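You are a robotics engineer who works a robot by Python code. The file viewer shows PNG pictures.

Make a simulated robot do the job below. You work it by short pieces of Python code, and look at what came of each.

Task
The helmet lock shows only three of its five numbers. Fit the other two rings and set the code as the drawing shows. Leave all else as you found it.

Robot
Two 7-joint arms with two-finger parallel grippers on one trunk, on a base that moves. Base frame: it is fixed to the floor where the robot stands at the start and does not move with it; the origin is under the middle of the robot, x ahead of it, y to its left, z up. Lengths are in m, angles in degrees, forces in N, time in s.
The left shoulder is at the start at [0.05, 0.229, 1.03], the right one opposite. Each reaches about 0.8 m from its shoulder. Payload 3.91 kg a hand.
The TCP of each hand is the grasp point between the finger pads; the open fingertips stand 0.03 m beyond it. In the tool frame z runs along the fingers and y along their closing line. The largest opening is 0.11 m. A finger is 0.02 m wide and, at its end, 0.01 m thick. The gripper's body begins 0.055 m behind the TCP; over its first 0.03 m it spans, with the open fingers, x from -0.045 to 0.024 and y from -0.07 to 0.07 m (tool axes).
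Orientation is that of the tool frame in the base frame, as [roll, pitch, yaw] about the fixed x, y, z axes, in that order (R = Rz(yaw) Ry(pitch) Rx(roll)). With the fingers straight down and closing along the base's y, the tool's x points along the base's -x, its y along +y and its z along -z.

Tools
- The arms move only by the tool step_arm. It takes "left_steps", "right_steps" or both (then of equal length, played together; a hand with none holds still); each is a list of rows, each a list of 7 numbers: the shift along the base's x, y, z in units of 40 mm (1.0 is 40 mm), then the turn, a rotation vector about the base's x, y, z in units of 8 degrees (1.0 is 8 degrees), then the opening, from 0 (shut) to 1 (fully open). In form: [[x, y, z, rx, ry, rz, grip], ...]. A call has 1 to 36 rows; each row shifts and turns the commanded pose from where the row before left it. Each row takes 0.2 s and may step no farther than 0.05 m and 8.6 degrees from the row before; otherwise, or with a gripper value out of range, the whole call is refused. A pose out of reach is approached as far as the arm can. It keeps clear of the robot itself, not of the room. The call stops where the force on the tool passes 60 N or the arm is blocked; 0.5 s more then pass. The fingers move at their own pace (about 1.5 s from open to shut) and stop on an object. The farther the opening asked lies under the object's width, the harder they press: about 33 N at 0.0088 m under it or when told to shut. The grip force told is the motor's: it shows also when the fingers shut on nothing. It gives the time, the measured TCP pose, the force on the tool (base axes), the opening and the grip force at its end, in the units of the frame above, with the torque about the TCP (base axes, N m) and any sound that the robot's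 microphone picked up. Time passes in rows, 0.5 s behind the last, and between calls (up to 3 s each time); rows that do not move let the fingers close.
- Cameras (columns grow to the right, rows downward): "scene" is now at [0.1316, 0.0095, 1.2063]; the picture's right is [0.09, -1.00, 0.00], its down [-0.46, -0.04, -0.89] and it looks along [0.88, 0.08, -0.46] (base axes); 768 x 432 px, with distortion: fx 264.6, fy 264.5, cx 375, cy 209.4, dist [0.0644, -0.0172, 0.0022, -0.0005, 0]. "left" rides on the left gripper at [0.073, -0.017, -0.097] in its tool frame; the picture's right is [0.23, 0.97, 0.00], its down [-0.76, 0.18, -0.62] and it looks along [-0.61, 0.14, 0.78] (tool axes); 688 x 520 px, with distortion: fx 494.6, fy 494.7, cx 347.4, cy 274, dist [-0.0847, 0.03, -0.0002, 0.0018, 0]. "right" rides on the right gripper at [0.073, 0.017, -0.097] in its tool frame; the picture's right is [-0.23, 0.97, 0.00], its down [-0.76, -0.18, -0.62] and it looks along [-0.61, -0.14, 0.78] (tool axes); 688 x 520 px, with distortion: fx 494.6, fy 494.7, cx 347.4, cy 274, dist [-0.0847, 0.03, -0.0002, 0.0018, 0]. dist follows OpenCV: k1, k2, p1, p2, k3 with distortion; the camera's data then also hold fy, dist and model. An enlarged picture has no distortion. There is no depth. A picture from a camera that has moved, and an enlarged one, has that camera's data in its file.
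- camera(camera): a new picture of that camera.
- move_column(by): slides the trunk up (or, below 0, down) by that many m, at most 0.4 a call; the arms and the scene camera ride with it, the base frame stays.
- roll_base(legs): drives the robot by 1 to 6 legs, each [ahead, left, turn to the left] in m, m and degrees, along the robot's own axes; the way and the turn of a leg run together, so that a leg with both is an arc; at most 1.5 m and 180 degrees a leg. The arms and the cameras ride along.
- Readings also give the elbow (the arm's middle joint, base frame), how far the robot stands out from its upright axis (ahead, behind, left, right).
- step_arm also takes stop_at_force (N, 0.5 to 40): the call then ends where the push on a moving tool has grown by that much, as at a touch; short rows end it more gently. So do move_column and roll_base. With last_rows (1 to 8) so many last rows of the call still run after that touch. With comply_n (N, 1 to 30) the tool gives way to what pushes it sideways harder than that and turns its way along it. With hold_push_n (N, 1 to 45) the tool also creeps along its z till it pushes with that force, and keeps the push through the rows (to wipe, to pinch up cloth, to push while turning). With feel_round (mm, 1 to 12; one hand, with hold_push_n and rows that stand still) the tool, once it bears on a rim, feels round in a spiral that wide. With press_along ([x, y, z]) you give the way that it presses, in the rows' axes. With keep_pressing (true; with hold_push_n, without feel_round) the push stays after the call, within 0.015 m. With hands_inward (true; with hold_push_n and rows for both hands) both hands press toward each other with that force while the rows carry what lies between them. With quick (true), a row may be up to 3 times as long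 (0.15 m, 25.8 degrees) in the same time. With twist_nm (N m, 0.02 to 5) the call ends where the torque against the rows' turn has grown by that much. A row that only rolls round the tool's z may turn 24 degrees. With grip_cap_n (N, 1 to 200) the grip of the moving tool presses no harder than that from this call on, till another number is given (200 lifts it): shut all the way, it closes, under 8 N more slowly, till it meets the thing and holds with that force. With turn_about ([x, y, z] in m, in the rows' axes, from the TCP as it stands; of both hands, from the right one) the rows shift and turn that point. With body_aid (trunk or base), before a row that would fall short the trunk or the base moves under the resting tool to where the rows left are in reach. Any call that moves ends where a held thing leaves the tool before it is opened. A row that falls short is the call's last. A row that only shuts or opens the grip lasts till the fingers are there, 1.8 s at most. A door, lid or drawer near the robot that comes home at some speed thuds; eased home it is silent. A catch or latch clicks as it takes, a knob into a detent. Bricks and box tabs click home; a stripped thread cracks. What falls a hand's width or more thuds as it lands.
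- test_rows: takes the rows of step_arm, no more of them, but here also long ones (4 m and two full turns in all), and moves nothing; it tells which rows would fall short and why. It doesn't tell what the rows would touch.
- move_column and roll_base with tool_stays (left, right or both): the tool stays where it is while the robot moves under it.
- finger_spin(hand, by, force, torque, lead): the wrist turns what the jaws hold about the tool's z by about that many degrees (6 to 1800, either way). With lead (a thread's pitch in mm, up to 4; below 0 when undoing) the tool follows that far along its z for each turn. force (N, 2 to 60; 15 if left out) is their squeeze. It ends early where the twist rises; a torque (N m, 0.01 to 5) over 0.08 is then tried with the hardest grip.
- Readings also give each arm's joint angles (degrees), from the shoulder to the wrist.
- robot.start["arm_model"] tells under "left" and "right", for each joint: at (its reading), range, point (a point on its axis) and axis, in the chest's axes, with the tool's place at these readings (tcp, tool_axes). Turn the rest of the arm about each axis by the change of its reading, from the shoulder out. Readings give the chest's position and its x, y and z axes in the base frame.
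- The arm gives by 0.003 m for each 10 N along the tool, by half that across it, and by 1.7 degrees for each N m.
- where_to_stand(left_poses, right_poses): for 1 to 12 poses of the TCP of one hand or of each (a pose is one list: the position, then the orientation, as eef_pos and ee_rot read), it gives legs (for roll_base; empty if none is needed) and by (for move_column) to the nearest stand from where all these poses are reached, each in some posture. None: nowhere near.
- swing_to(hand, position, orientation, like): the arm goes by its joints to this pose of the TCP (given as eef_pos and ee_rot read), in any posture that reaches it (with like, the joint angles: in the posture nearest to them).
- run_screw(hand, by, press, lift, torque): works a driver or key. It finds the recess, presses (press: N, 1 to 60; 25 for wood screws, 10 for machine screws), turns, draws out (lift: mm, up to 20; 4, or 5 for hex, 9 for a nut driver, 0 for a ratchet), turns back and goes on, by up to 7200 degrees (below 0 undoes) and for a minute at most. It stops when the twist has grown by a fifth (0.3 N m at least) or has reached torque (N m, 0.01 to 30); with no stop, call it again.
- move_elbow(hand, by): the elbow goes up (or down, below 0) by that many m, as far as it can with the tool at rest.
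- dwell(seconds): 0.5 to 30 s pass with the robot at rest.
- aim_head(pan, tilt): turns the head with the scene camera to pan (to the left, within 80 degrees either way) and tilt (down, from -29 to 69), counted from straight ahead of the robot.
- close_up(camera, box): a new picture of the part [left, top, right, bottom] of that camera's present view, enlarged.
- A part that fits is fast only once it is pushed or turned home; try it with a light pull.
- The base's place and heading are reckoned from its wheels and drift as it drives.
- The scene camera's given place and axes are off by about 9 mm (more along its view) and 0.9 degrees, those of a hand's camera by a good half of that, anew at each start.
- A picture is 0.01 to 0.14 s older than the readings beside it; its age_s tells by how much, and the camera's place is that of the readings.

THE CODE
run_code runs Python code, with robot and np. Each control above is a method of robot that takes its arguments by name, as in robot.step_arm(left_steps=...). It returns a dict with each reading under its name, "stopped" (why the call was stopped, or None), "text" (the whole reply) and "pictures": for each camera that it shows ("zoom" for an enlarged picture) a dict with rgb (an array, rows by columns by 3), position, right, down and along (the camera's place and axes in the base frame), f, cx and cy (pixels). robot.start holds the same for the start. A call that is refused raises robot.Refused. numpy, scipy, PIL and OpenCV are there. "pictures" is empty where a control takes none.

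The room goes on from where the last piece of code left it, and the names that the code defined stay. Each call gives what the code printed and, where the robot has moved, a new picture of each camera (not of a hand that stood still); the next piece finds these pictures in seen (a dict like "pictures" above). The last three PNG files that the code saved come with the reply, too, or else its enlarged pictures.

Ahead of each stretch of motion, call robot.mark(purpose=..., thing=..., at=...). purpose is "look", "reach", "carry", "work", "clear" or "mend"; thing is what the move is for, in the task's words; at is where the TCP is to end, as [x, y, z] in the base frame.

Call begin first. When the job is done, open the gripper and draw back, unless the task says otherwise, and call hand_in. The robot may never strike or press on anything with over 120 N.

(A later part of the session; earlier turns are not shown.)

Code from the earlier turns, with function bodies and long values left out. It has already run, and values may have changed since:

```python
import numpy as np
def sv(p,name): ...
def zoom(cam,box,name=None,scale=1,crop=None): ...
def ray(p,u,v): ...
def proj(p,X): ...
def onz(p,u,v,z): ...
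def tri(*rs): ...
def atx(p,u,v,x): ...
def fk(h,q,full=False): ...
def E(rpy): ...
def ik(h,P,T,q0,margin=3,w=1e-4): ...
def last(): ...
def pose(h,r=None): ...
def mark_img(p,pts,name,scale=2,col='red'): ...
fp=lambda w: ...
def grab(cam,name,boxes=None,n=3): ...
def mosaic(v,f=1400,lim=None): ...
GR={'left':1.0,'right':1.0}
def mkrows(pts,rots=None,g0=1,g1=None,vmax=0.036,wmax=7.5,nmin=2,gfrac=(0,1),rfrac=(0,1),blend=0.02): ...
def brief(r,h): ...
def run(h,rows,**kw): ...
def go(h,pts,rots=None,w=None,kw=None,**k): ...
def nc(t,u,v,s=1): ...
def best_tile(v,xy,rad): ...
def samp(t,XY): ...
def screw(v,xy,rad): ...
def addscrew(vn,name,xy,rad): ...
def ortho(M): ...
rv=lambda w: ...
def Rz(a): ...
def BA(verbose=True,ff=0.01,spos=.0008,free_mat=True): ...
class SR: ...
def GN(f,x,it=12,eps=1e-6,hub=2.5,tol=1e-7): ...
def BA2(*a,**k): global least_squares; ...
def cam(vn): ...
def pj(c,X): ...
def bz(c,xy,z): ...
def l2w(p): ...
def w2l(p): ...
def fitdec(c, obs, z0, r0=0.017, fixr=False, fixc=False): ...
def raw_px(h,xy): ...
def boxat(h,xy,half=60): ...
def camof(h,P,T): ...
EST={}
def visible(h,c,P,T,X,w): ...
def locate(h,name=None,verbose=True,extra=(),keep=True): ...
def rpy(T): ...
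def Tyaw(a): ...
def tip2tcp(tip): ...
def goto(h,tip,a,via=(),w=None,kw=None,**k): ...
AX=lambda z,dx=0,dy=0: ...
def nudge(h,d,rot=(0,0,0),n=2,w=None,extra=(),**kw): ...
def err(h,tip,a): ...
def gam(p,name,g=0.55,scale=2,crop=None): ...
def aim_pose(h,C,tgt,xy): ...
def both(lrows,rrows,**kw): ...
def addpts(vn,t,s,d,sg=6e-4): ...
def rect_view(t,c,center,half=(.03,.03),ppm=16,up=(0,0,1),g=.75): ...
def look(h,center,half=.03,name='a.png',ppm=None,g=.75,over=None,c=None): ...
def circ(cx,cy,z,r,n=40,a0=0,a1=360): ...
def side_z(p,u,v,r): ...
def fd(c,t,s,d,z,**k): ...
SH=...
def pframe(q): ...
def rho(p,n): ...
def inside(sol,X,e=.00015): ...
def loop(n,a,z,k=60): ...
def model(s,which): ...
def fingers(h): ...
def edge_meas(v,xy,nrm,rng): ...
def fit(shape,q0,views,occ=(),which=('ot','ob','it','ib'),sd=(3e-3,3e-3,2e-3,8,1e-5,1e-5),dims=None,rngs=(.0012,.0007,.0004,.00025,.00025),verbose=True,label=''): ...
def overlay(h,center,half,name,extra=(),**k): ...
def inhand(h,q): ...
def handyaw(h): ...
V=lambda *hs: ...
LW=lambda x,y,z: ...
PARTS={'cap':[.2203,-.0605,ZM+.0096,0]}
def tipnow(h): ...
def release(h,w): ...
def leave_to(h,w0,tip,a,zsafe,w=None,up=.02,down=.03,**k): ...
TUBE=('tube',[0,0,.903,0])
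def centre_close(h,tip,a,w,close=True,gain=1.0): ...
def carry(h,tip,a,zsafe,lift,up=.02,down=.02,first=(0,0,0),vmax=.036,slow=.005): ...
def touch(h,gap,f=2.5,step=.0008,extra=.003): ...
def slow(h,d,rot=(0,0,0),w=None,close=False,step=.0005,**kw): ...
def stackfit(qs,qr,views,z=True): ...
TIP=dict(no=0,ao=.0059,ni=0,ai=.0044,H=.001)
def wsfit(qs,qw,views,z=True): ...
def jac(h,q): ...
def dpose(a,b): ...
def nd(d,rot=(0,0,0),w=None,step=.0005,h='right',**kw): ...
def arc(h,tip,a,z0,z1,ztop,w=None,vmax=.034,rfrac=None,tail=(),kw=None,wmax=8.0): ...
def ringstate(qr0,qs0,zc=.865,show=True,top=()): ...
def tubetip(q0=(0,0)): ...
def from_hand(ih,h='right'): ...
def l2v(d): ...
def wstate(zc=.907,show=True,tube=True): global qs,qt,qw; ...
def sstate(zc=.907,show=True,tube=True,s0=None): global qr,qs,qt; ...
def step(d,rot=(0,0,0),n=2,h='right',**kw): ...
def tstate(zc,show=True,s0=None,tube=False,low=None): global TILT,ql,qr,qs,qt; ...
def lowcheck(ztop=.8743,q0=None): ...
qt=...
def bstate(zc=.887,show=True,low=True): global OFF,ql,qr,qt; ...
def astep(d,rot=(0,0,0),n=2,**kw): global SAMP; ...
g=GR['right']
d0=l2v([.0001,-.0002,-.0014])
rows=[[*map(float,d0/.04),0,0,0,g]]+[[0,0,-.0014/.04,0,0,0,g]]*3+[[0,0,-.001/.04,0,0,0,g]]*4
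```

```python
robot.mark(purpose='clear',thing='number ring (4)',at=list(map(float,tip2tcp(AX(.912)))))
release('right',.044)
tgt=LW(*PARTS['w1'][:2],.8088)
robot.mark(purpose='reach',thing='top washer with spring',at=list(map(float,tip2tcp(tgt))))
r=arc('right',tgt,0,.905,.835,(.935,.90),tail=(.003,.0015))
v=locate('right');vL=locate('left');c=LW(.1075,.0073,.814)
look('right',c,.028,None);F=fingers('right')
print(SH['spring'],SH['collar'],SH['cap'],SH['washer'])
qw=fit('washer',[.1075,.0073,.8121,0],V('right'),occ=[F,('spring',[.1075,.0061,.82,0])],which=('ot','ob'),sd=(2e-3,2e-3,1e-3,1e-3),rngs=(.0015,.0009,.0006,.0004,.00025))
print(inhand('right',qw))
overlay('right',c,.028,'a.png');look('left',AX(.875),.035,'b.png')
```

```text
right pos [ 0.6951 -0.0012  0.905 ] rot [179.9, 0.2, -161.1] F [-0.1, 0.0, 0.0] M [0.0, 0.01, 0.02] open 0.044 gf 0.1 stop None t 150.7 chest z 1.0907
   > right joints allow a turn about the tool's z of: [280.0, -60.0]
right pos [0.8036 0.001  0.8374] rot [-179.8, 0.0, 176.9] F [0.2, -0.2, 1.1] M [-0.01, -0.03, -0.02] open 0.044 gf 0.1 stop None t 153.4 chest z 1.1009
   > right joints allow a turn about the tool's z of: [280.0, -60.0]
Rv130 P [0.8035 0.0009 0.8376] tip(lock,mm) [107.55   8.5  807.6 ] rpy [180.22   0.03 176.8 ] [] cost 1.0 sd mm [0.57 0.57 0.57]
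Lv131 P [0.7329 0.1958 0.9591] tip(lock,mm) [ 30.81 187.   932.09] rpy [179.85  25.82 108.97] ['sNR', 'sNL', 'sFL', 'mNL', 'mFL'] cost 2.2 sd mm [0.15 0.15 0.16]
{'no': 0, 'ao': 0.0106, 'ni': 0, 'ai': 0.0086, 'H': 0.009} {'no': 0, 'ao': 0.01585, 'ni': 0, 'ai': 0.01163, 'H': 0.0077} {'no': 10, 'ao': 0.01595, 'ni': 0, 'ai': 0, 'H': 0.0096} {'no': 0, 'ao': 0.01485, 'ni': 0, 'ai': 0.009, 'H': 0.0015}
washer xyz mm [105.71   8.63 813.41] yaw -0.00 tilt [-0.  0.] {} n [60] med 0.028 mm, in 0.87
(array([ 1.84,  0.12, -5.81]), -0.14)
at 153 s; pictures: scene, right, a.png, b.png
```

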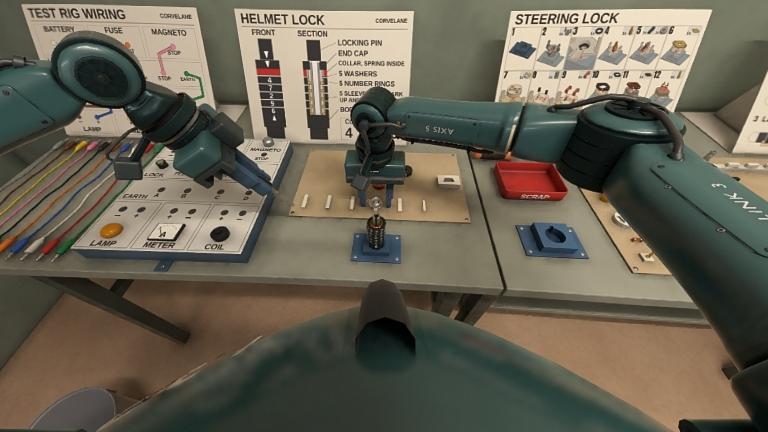

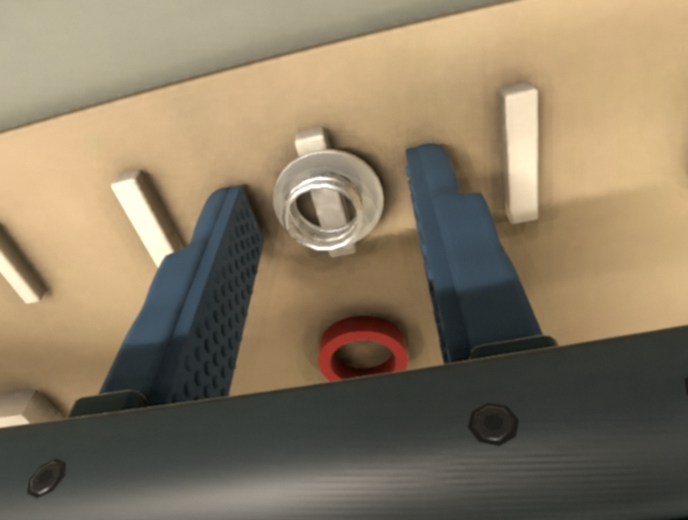

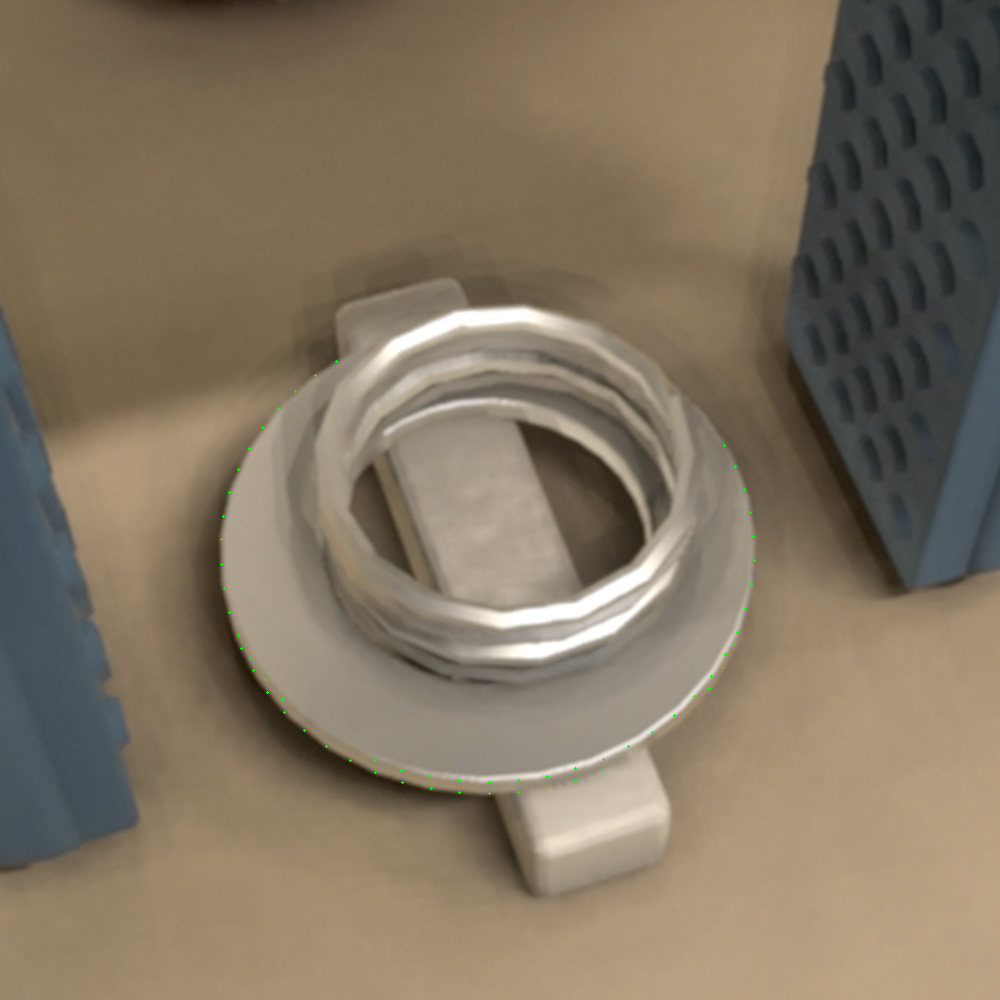

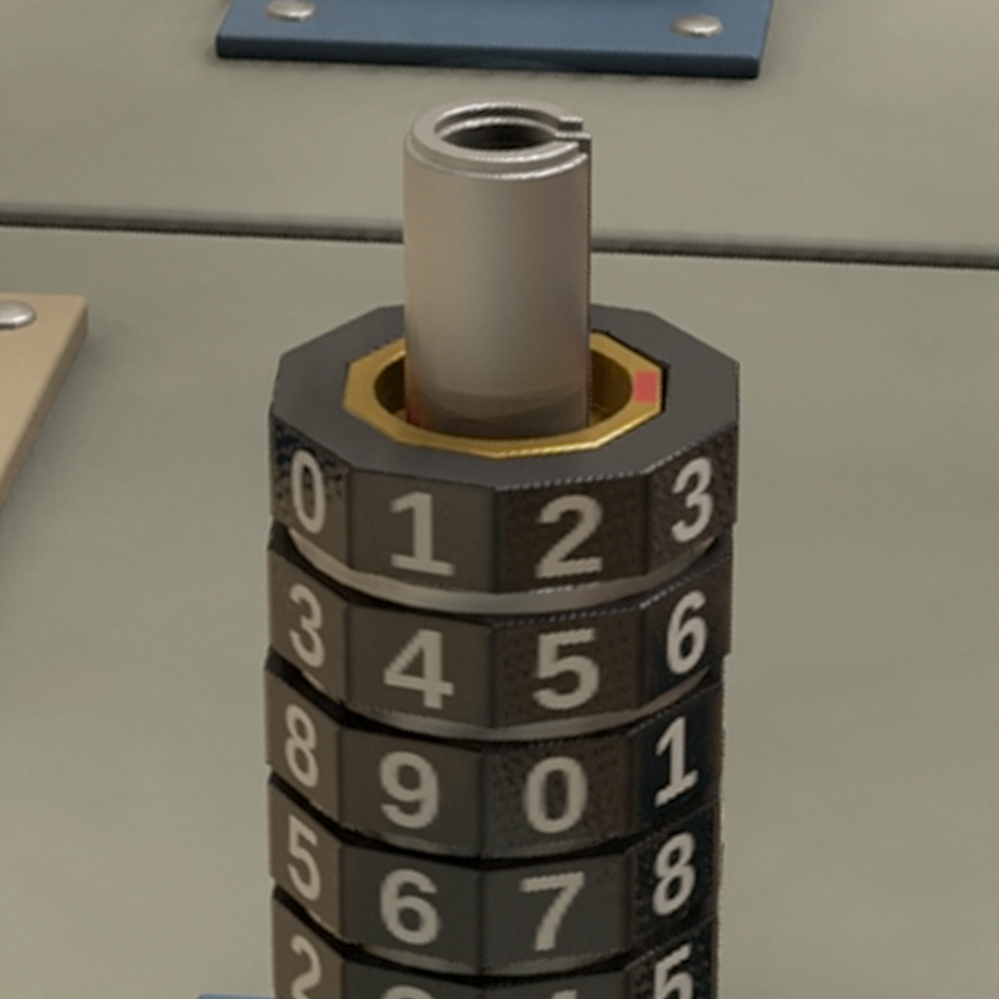

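```python
r=run('right',[[0,0,0,0,0,0,0]],grip_cap_n=7)
v=locate('right');look('right',c,.028,None);F=fingers('right')
qw=fit('washer',[qw[0]+.0007,qw[1],.8123,0],V('right'),occ=[F,('spring',[.1075,.0071,.82,0])],which=('ot','ob'),sd=(2e-3,2e-3,1e-5,1e-3),rngs=(.0015,.0009,.0006,.0004,.00025),dims={'ao':.0003})
print(inhand('right',qw))
th=np.linspace(0,2*np.pi,60)
def circ(q,r,z=None): return l2w(np.c_[q[0]+r*np.cos(th),q[1]+r*np.sin(th),np.full(60,q[2] if z is None else z)])
sp=np.array([qw[0]+.0001,qw[1]-.0012,.8123+.0066])
overlay('right',c,.028,'a.png',extra=[circ(sp,.0106),circ(sp,.0086),circ(sp,.0104,.8130)])
```

```text
right pos [0.8036 0.001  0.8372] rot [-179.8, 0.0, 176.9] F [0.3, -0.2, -1.2] M [0.0, 0.0, -0.01] open 0.0292 gf 7.4 stop None t 155.0 chest z 1.1009
   > right joints allow a turn about the tool's z of: [280.0, -60.0]
Rv132 P [0.8035 0.0009 0.8374] tip(lock,mm) [107.6   8.5 807.4] rpy [180.22   0.02 176.8 ] [] cost 1.0 sd mm [0.57 0.57 0.57]
washer xyz mm [106.34   8.37 812.3 ] yaw -0.00 tilt [-0.  0.] {'ao': 14.98} n [42] med 0.023 mm, in 0.88
(array([ 1.26, -0.14, -4.9 ]), -0.14)
at 155 s; pictures: scene, right, a.png
```

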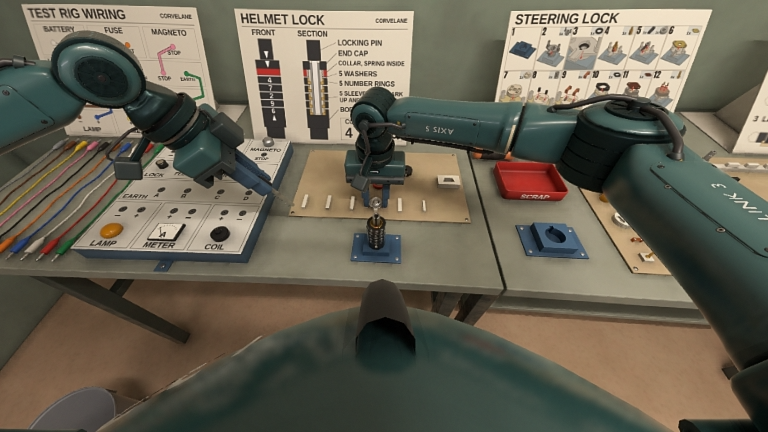

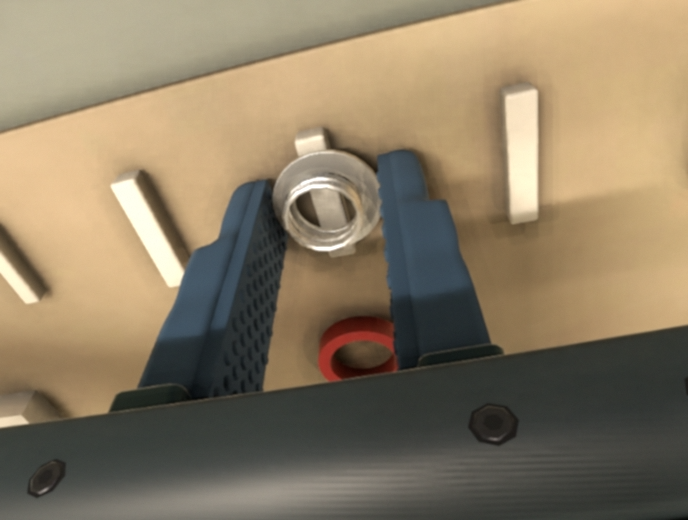

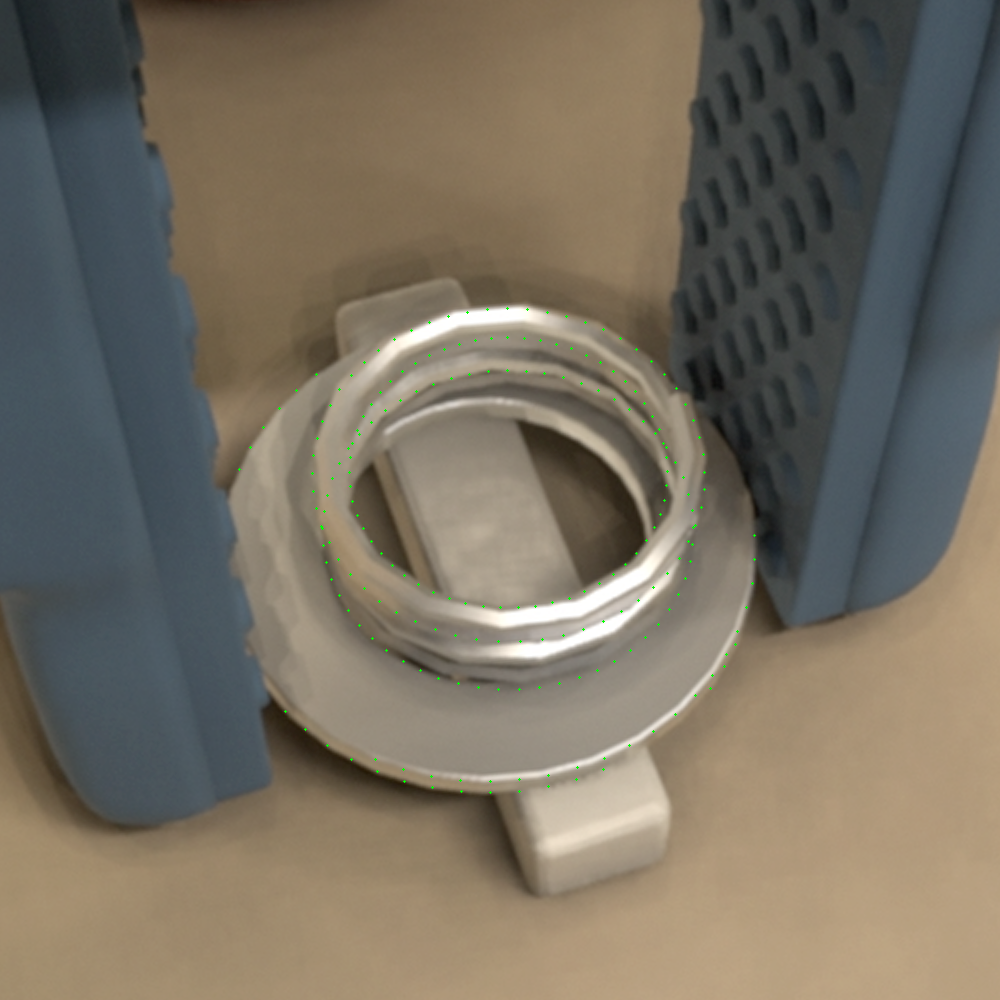

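```python
SH['washer']['ao']=.015
IH_w=inhand('right',qw)
tgt=AX(.902,.0009,.001)
robot.mark(purpose='carry',thing='top washer with spring',at=list(map(float,tip2tcp(AX(.885)))))
r=arc('right',tgt,0,.83,.912,(.925,.93),vmax=.024,tail=(.002,.001),kw=dict(grip_cap_n=15))
def w1state(zc,off=(.0003,-.001),q0=None):
    global qw,qt
    v=locate('right');vL=locate('left');c=AX(zc)
    look('right',c,.028,None);look('left',c,.028,None);F=fingers('right')
    q=from_hand(IH_w) if q0 is None else np.array(q0);so=('spring',[q[0]+off[0],q[1]+off[1],q[2]+.008,0])
    qw=fit('washer',q,V('right','left'),occ=[F,TUBE,so],which=('ot','ob'),sd=(1e-3,1e-3,1e-3,1e-3,.01,.01),rngs=(.0009,.0006,.0004,.00025,.00025));print(inhand('right',qw))
    qt=fit(TIP,[-.0001,.0003,.9028,0],V('right'),occ=[so,('washer',qw)],which=('ot','it'),sd=(1e-3,1e-3,1e-5,1e-3),rngs=(.0006,.0004,.0003,.0002),label='tube tip')
    sp=np.array([qw[0]+off[0],qw[1]+off[1],qw[2]+.0066])
    overlay('right',c,.028,'a.png',extra=[circ(sp,.0106),circ(sp,.0086),circ(sp,.0104,qw[2]+.0007)]);look('left',c,.028,'b.png')
w1state(.907)
```

```text
right pos [ 0.6981 -0.0009  0.9318] rot [-179.8, 0.0, 176.8] F [-0.4, -0.1, 0.4] M [-0.02, -0.01, 0.0] open 0.0291 gf 12.0 stop None t 158.4 chest z 1.1009
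   > right joints allow a turn about the tool's z of: [260.0, -80.0]
Rv133 P [ 0.6975 -0.0014  0.9323] tip(lock,mm) [  1.88  -0.02 902.3 ] rpy [180.27   0.08 176.74] ['sNR', 'sFR', 'sFL', 'mNR'] cost 3.3 sd mm [0.16 0.11 0.12]
Lv134 P [0.733  0.1959 0.9592] tip(lock,mm) [ 30.86 187.1  932.17] rpy [179.85  25.81 108.96] ['sNR', 'sNL', 'sFL', 'mNR', 'mNL', 'mFL'] cost 3.1 sd mm [0.15 0.13 0.15]
washer xyz mm [  0.46  -0.02 907.59] yaw -0.06 tilt [-0.18  1.41] {} n [51, 25] med 0.058 mm, in 0.70
(array([ 1.41, -0.03, -5.29]), -0.14)
tube tip xyz mm [ -0.15   0.38 902.8 ] yaw 0.00 tilt [-0.  0.] {} n [48] med 0.034 mm, in 0.92
at 158 s; pictures: scene, right, a.png, b.png
```

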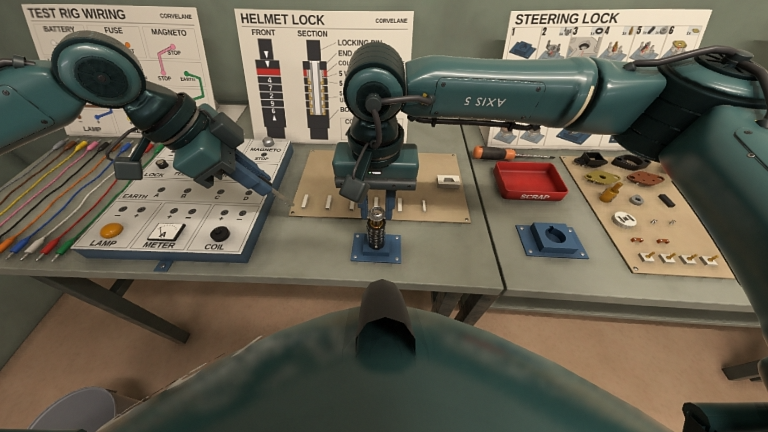

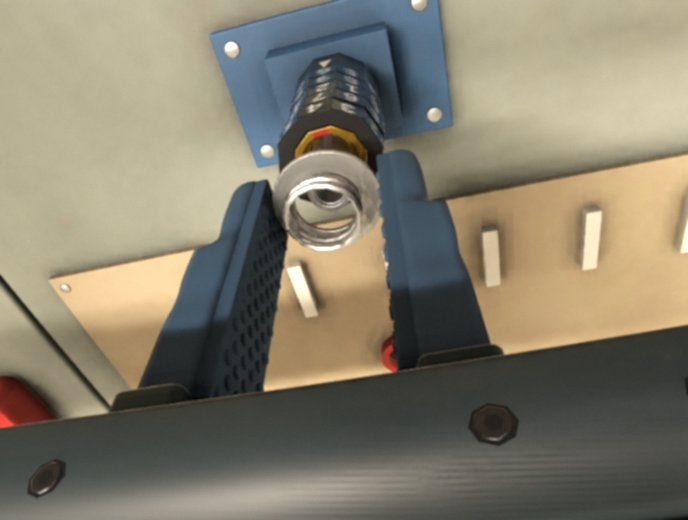

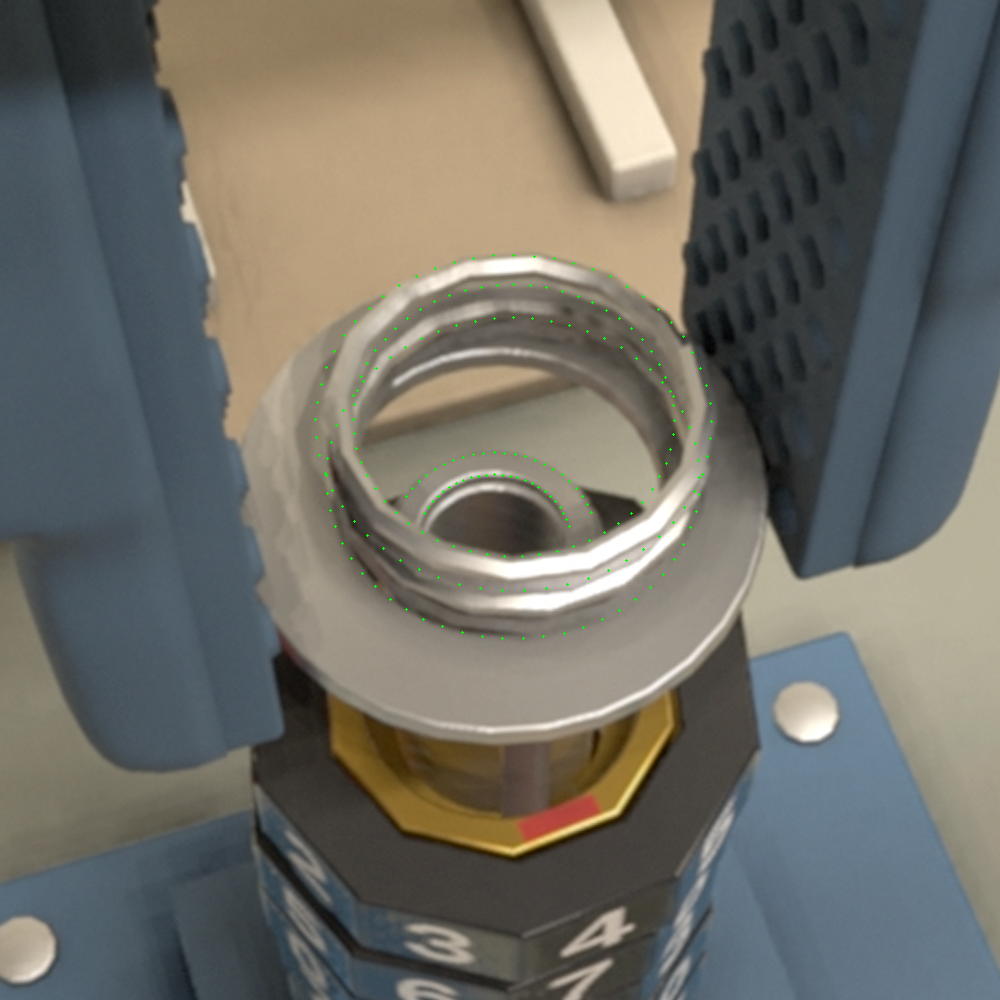

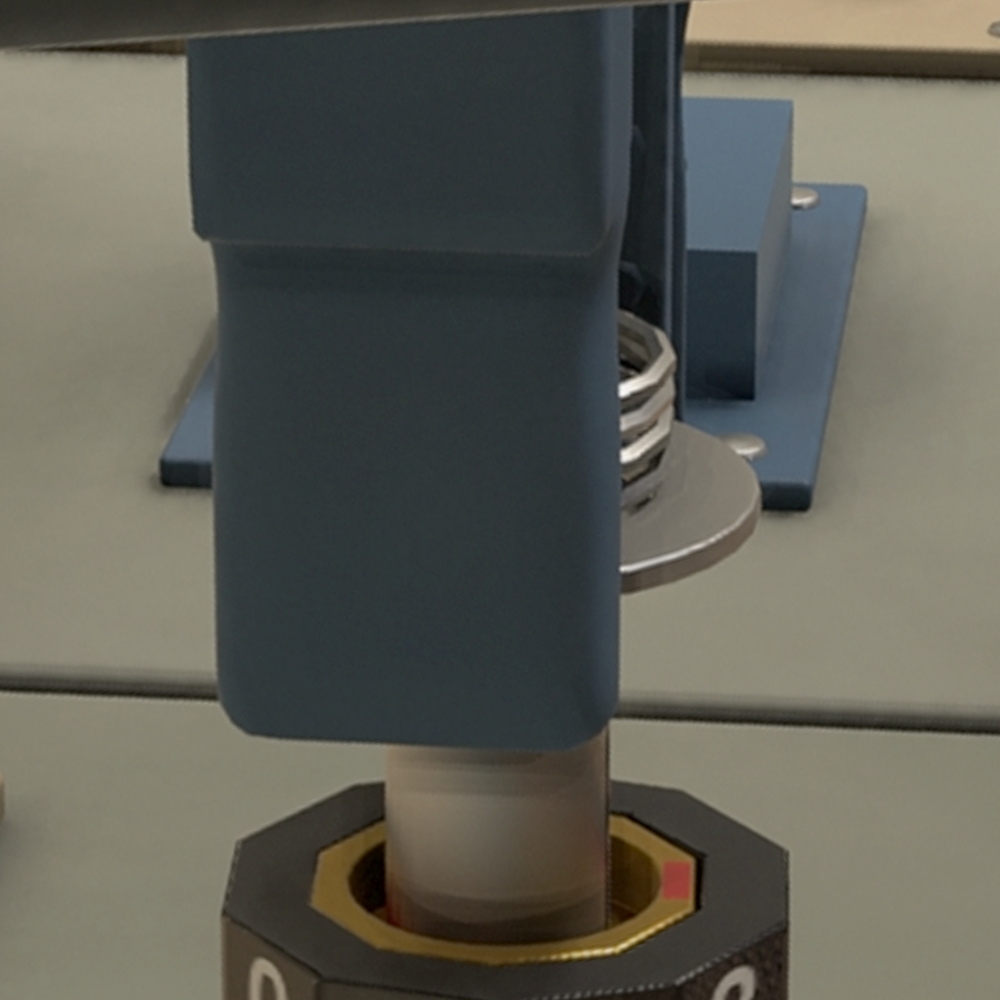

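```python
IH_w=inhand('right',qw)
g=GR['right'];d0=l2v([-.0010,.0008,-.0015])
rows=[[*map(float,d0/.04),0,0,0,g]]+[[0,0,-s/1000/.04,0,0,0,g] for s in (2.5,3,3.5,3.2,2.2,1.1)]
r=run('right',rows,stop_at_force=3.5)
w1state(.892)
```

```text
right pos [ 0.6971 -0.001   0.9149] rot [-179.8, 0.0, 176.8] F [0.3, -0.5, -0.1] M [-0.01, 0.04, 0.02] open 0.0291 gf 12.5 stop None t 160.1 chest z 1.1009
   > right joints allow a turn about the tool's z of: [260.0, -80.0]
Rv135 P [ 0.6967 -0.0006  0.9153] tip(lock,mm) [  1.11   0.76 885.3 ] rpy [180.24   0.07 176.74] ['sNR', 'sFR', 'sFL', 'mNR'] cost 1.5 sd mm [0.14 0.1  0.11]
Lv136 P [0.733  0.1959 0.9592] tip(lock,mm) [ 30.85 187.04 932.17] rpy [179.86  25.82 108.95] ['sNR', 'sNL', 'sFL', 'mNR', 'mNL', 'mFR', 'mFL'] cost 2.7 sd mm [0.13 0.12 0.14]
washer xyz mm [ -0.38   0.78 890.72] yaw -0.06 tilt [-0.17  1.47] {} n [46, 22] med 0.049 mm, in 0.76
(array([ 1.48,  0.  , -5.42]), -0.14)
tube tip xyz mm [ -0.04   0.37 902.8 ] yaw -0.00 tilt [0. 0.] {} n [102] med 0.062 mm, in 0.75
at 160 s; pictures: scene, right, a.png, b.png
```

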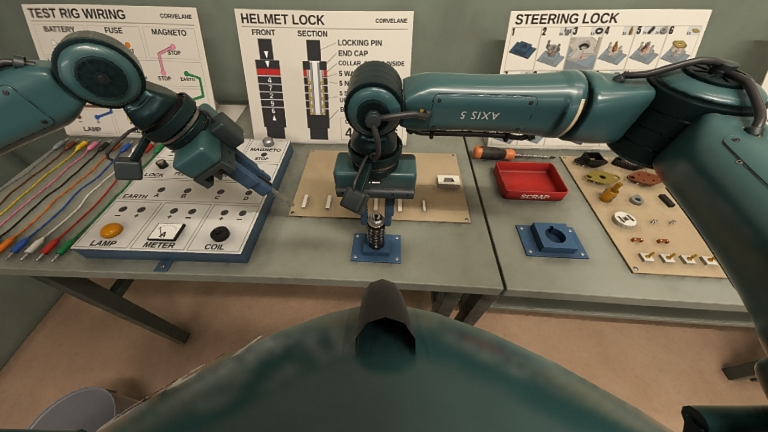

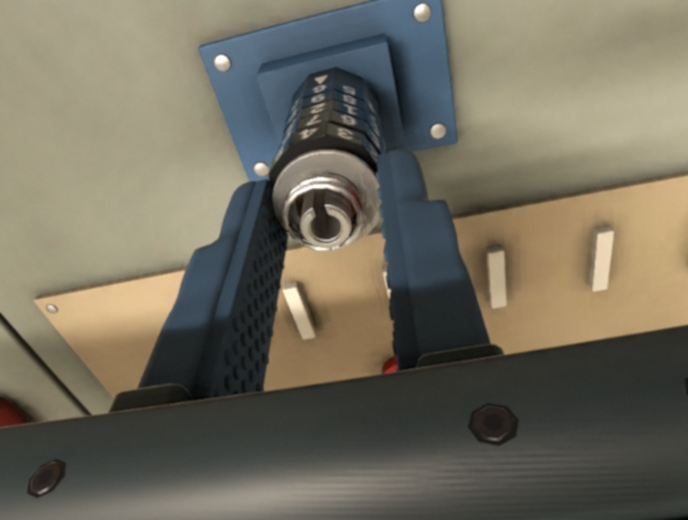

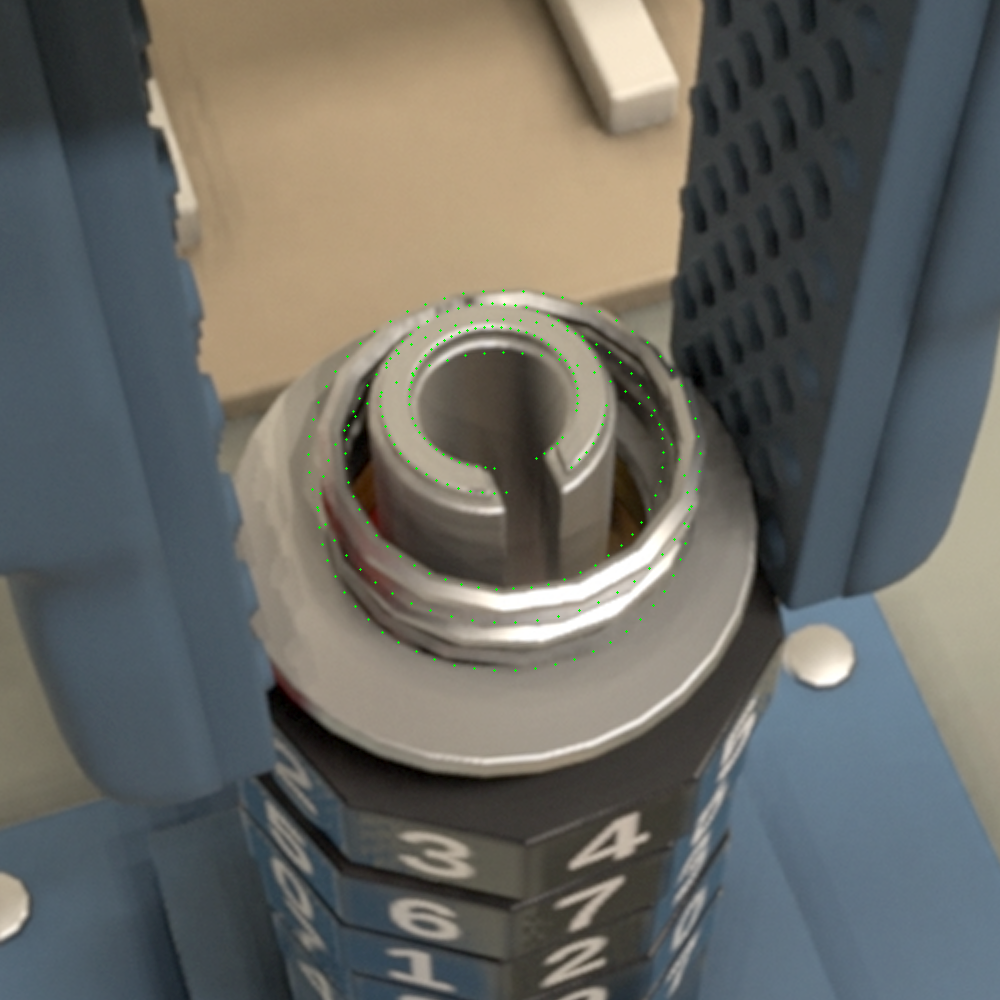

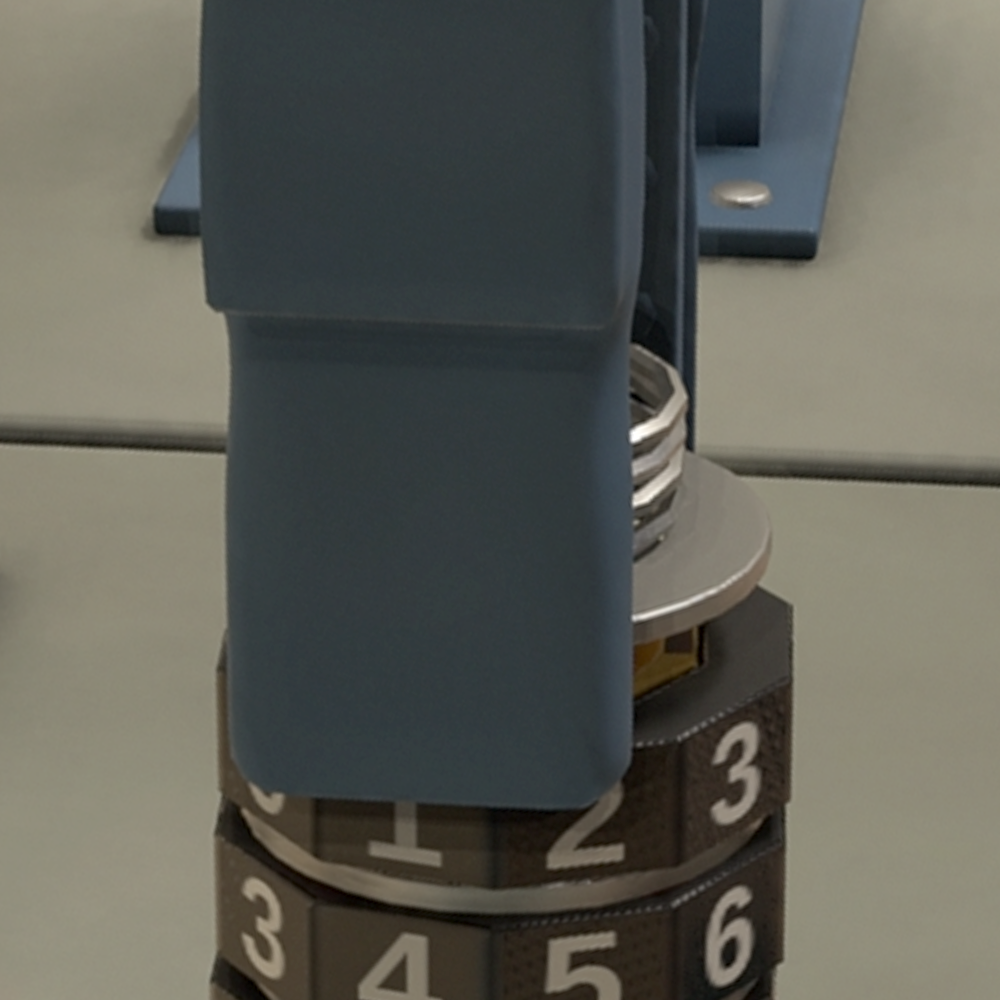

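```python
r=step([-.15,0,-1.3],n=1,stop_at_force=3.5)
robot.mark(purpose='clear',thing='top washer with spring',at=list(map(float,EST['right'][0])))
r=run('right',[[0,0,0,0,0,0,.033/.11],[0,0,0,0,0,0,.045/.11]])
w1state(.89,q0=[-.0005,.0008,.8854,0])
```

```text
right pos [ 0.6958 -0.0002  0.9146] rot [-179.8, 0.1, 176.9] F [0.0, -0.6, 1.4] M [0.0, 0.08, 0.03] open 0.0291 gf 12.3 stop None t 160.6 chest z 1.101
   > right joints allow a turn about the tool's z of: [260.0, -80.0]
right pos [ 0.6958 -0.0013  0.9123] rot [-179.9, 0.0, 176.9] F [-0.2, -0.1, -0.8] M [-0.01, -0.01, 0.01] open 0.0452 gf 0.0 stop None t 161.6 chest z 1.1009
   > right joints allow a turn about the tool's z of: [260.0, -80.0]
Rv137 P [ 0.6957 -0.0005  0.913 ] tip(lock,mm) [  0.12   0.83 883.02] rpy [180.16   0.09 176.8 ] ['sNR', 'sNL', 'sFR', 'sFL', 'mNR'] cost 4.0 sd mm [0.12 0.09 0.09]
Lv138 P [0.733  0.1959 0.9592] tip(lock,mm) [ 30.84 187.04 932.19] rpy [179.85  25.81 108.96] ['sNR', 'sNL', 'sFL', 'mNR', 'mNL', 'mFL'] cost 2.7 sd mm [0.15 0.13 0.15]
washer xyz mm [ -0.96   0.06 885.26] yaw -0.00 tilt [-0.08  0.75] {} n [65, 24] med 0.041 mm, in 0.75
(array([ 1.08, -0.77, -2.24]), -0.14)
tube tip xyz mm [ -0.1    0.36 902.8 ] yaw -0.00 tilt [0. 0.] {} n [106] med 0.045 mm, in 0.85
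at 162 s; pictures: scene, right, a.png, b.png
```

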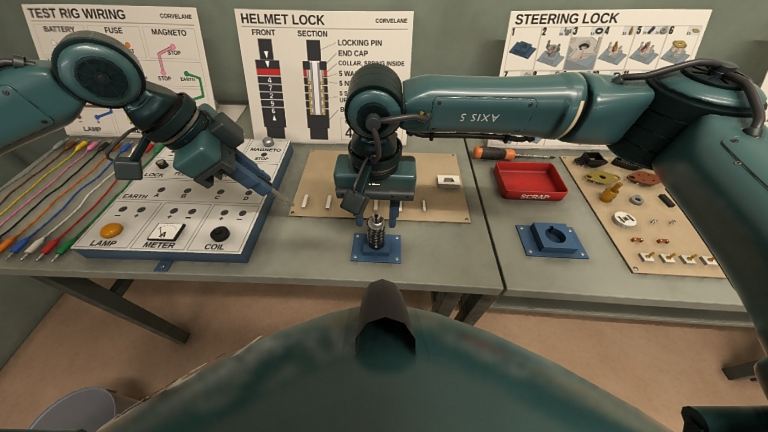

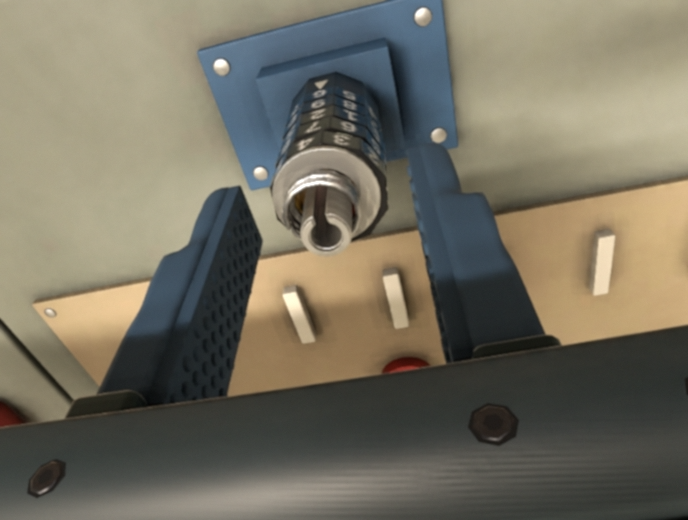

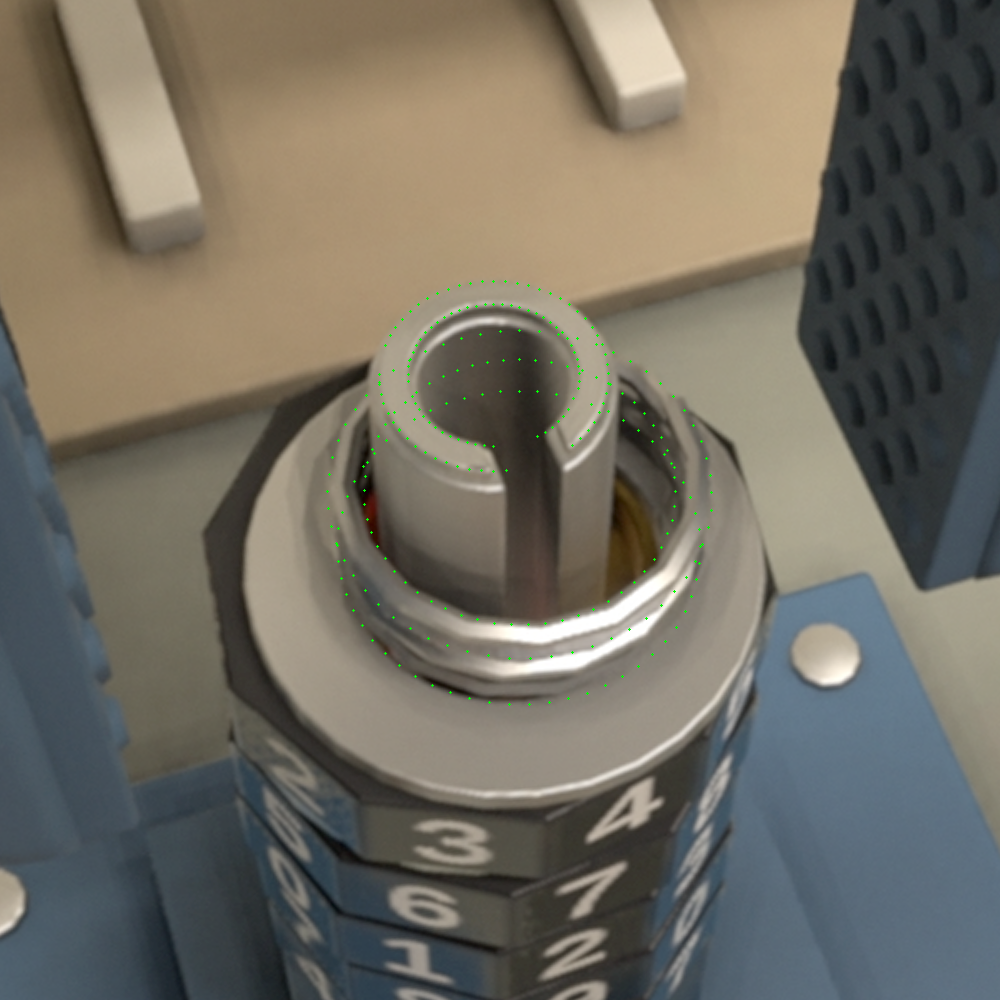

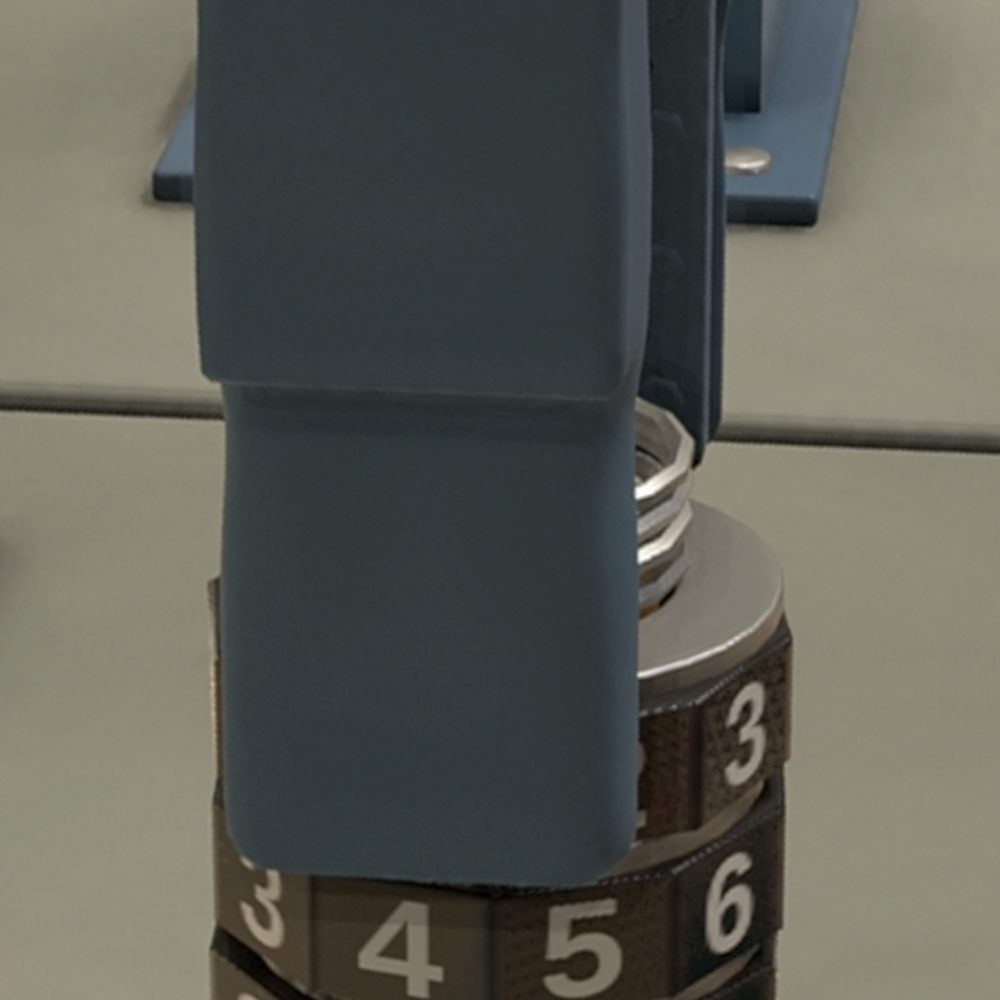

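```python
QW1=qw.copy();F=fingers('right')
look('right',AX(.87),.035,None);look('left',AX(.865),.035,None)
occ=[TUBE,F,('washer',QW1)];RQ=[]
for i,(zt,y0) in enumerate([(.8835,8),(.8739,4.5),(.8643,3.6),(.8547,3),(.8451,3)]):
    q=fit('ring',[-.0003,.0005,zt,y0],V('right','left'),occ=occ,which=('ot','ob'),sd=(1e-3,1e-3,2e-4,6),rngs=(.0009,.0006,.0004,.00025,.00025),label='ring%d'%(i+1));RQ.append(q);occ=occ+[('ring',q)]
    if i==0: overlay('right',AX(.88),.028,'a.png')
look('right',AX(.865),.04,'b.png')
```

```text
ring1 xyz mm [ -0.11   0.79 883.77] yaw 11.21 tilt [0. 0.] {} n [59, 16] med 0.085 mm, in 0.57
ring2 xyz mm [ -0.14   1.03 874.09] yaw 4.43 tilt [0. 0.] {} n [41, 34] med 0.064 mm, in 0.69
ring3 xyz mm [ -0.03   1.12 864.55] yaw 3.21 tilt [0. 0.] {} n [39, 49] med 0.068 mm, in 0.68
ring4 xyz mm [ -0.13   0.71 855.1 ] yaw 2.54 tilt [0. 0.] {} n [37, 47] med 0.081 mm, in 0.57
ring5 xyz mm [ -0.04   0.67 845.72] yaw 2.64 tilt [-0. -0.] {} n [44, 50] med 0.058 mm, in 0.70
at 162 s; pictures: a.png, b.png
```

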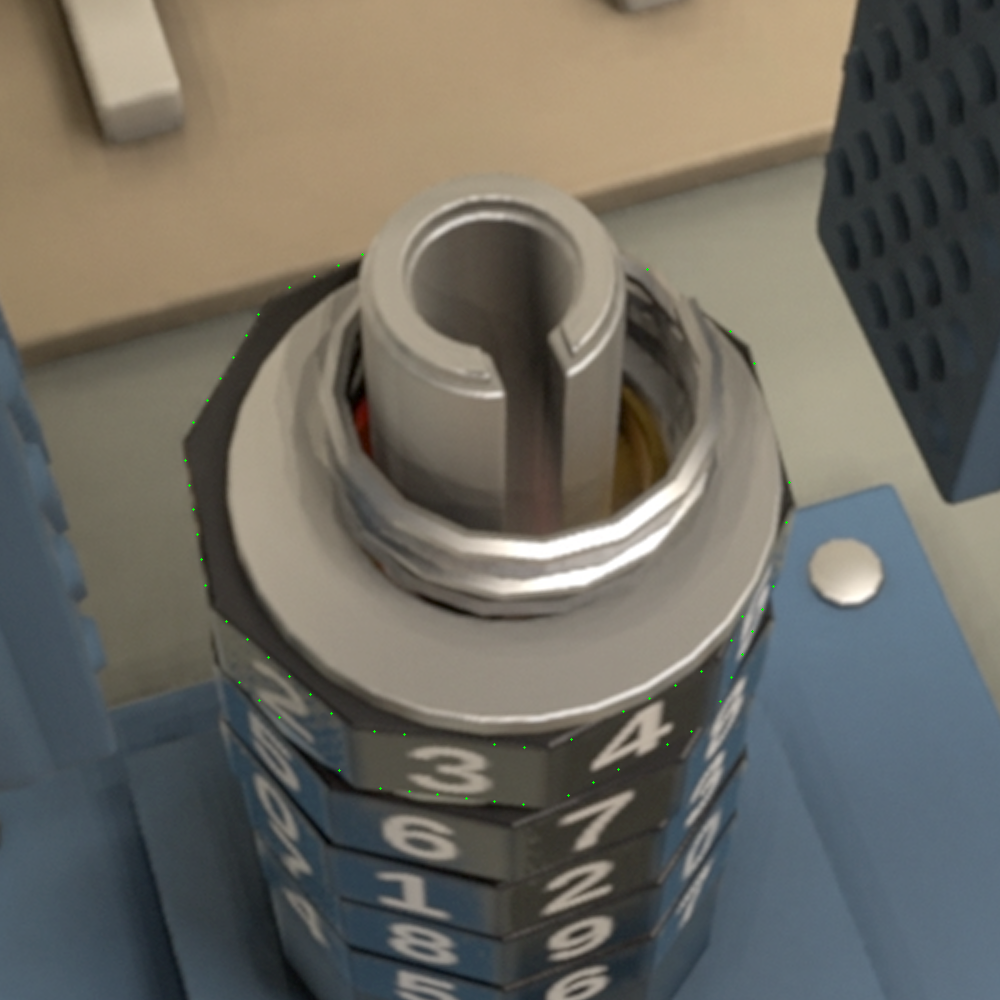

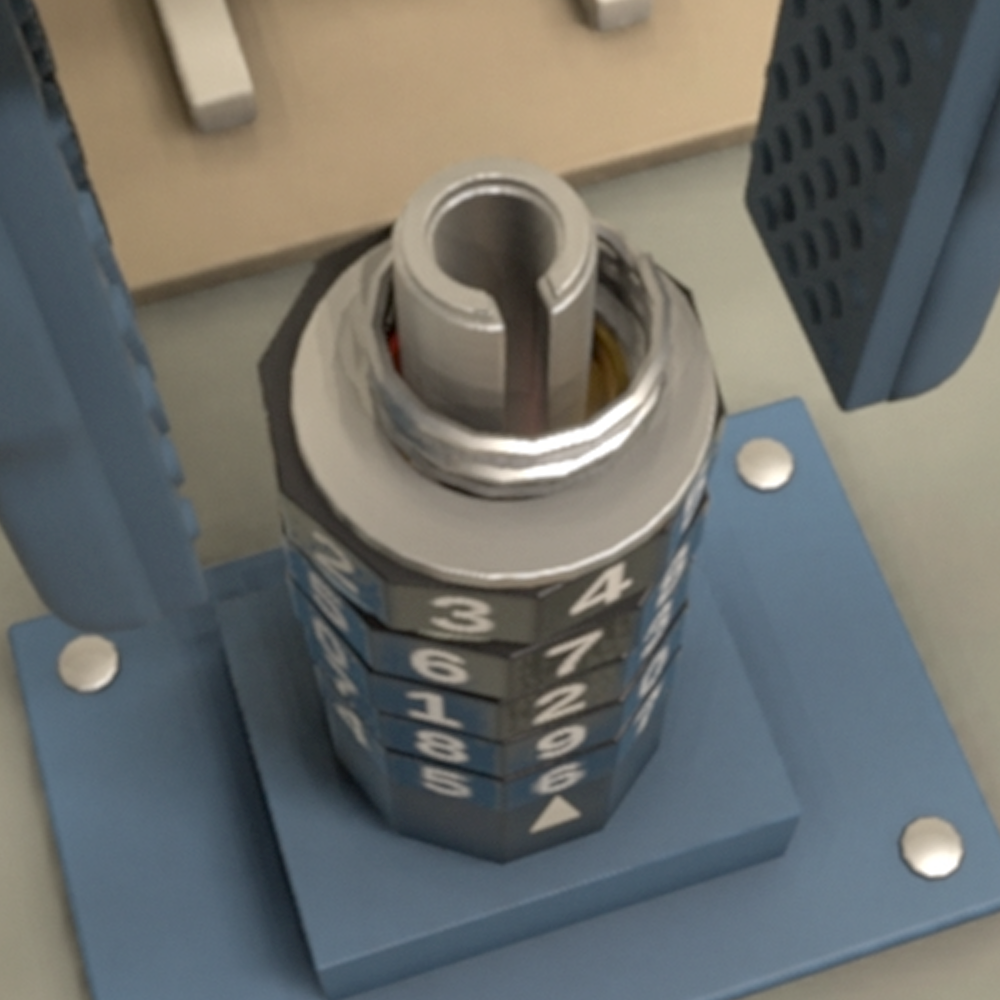

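```python
robot.mark(purpose='mend',thing='number ring (4)',at=list(map(float,tip2tcp(AX(.8785)))))
g=GR['right'];d=l2v([-.0002,-.0002,-.0044])
r=run('right',[[*map(float,d/2/.04),0,0,-3.45/8,.042/.11]]*2)
v=locate('right');print(handyaw('right'))
r=run('right',[[0,0,0,0,0,0,0]],grip_cap_n=7)
def r1state(y0,z0=.8837,show=True):
    global q1
    v=locate('right');vL=locate('left');F=fingers('right');look('right',AX(.88),.03,None);look('left',AX(.88),.03,None)
    q1=fit('ring',[-.0001,.0007,z0,y0],V('right','left'),occ=[TUBE,F,('washer',QW1)],which=('ot','ob'),sd=(1e-3,1e-3,5e-4,6),rngs=(.0009,.0006,.0004,.00025,.00025),label='ring1')
    print('hand yaw',round(handyaw('right'),2))
    if show: overlay('right',AX(.88),.03,'a.png');look('left',AX(.88),.03,'b.png')
r1state(11.2)
```

```text
right pos [0.694  0.0007 0.9101] rot [-179.9, 0.2, 169.8] F [0.3, 0.5, 1.0] M [-0.02, -0.01, 0.0] open 0.0419 gf 0.0 stop None t 162.6 chest z 1.1009
   > right joints allow a turn about the tool's z of: [250.0, -90.0]
Rv139 P [ 0.6951 -0.0004  0.9103] tip(lock,mm) [ -0.52   0.81 880.31] rpy [180.17   0.22 169.84] ['sNR', 'sFL', 'mNR'] cost 2.7 sd mm [0.13 0.09 0.11]
-6.821450642342285
right pos [0.694  0.0007 0.9101] rot [-179.9, 0.2, 169.9] F [-0.4, 0.1, 0.7] M [0.04, -0.02, -0.02] open 0.0317 gf 9.0 stop None t 163.8 chest z 1.1009
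   > right joints allow a turn about the tool's z of: [250.0, -90.0]
Rv140 P [ 0.695  -0.0004  0.9103] tip(lock,mm) [ -0.55   0.84 880.27] rpy [180.16   0.21 169.87] ['sNR', 'sFL', 'mNR'] cost 2.6 sd mm [0.13 0.09 0.11]
Lv141 P [0.733  0.1958 0.9591] tip(lock,mm) [ 30.84 187.03 932.15] rpy [179.85  25.82 108.96] ['sNR', 'sNL', 'sFL', 'mNL', 'mFL'] cost 2.4 sd mm [0.15 0.15 0.16]
ring1 xyz mm [ -0.28   1.07 883.77] yaw 9.95 tilt [0. 0.] {} n [42, 19] med 0.180 mm, in 0.33
hand yaw -6.79
at 164 s; pictures: scene, right, a.png, b.png
```

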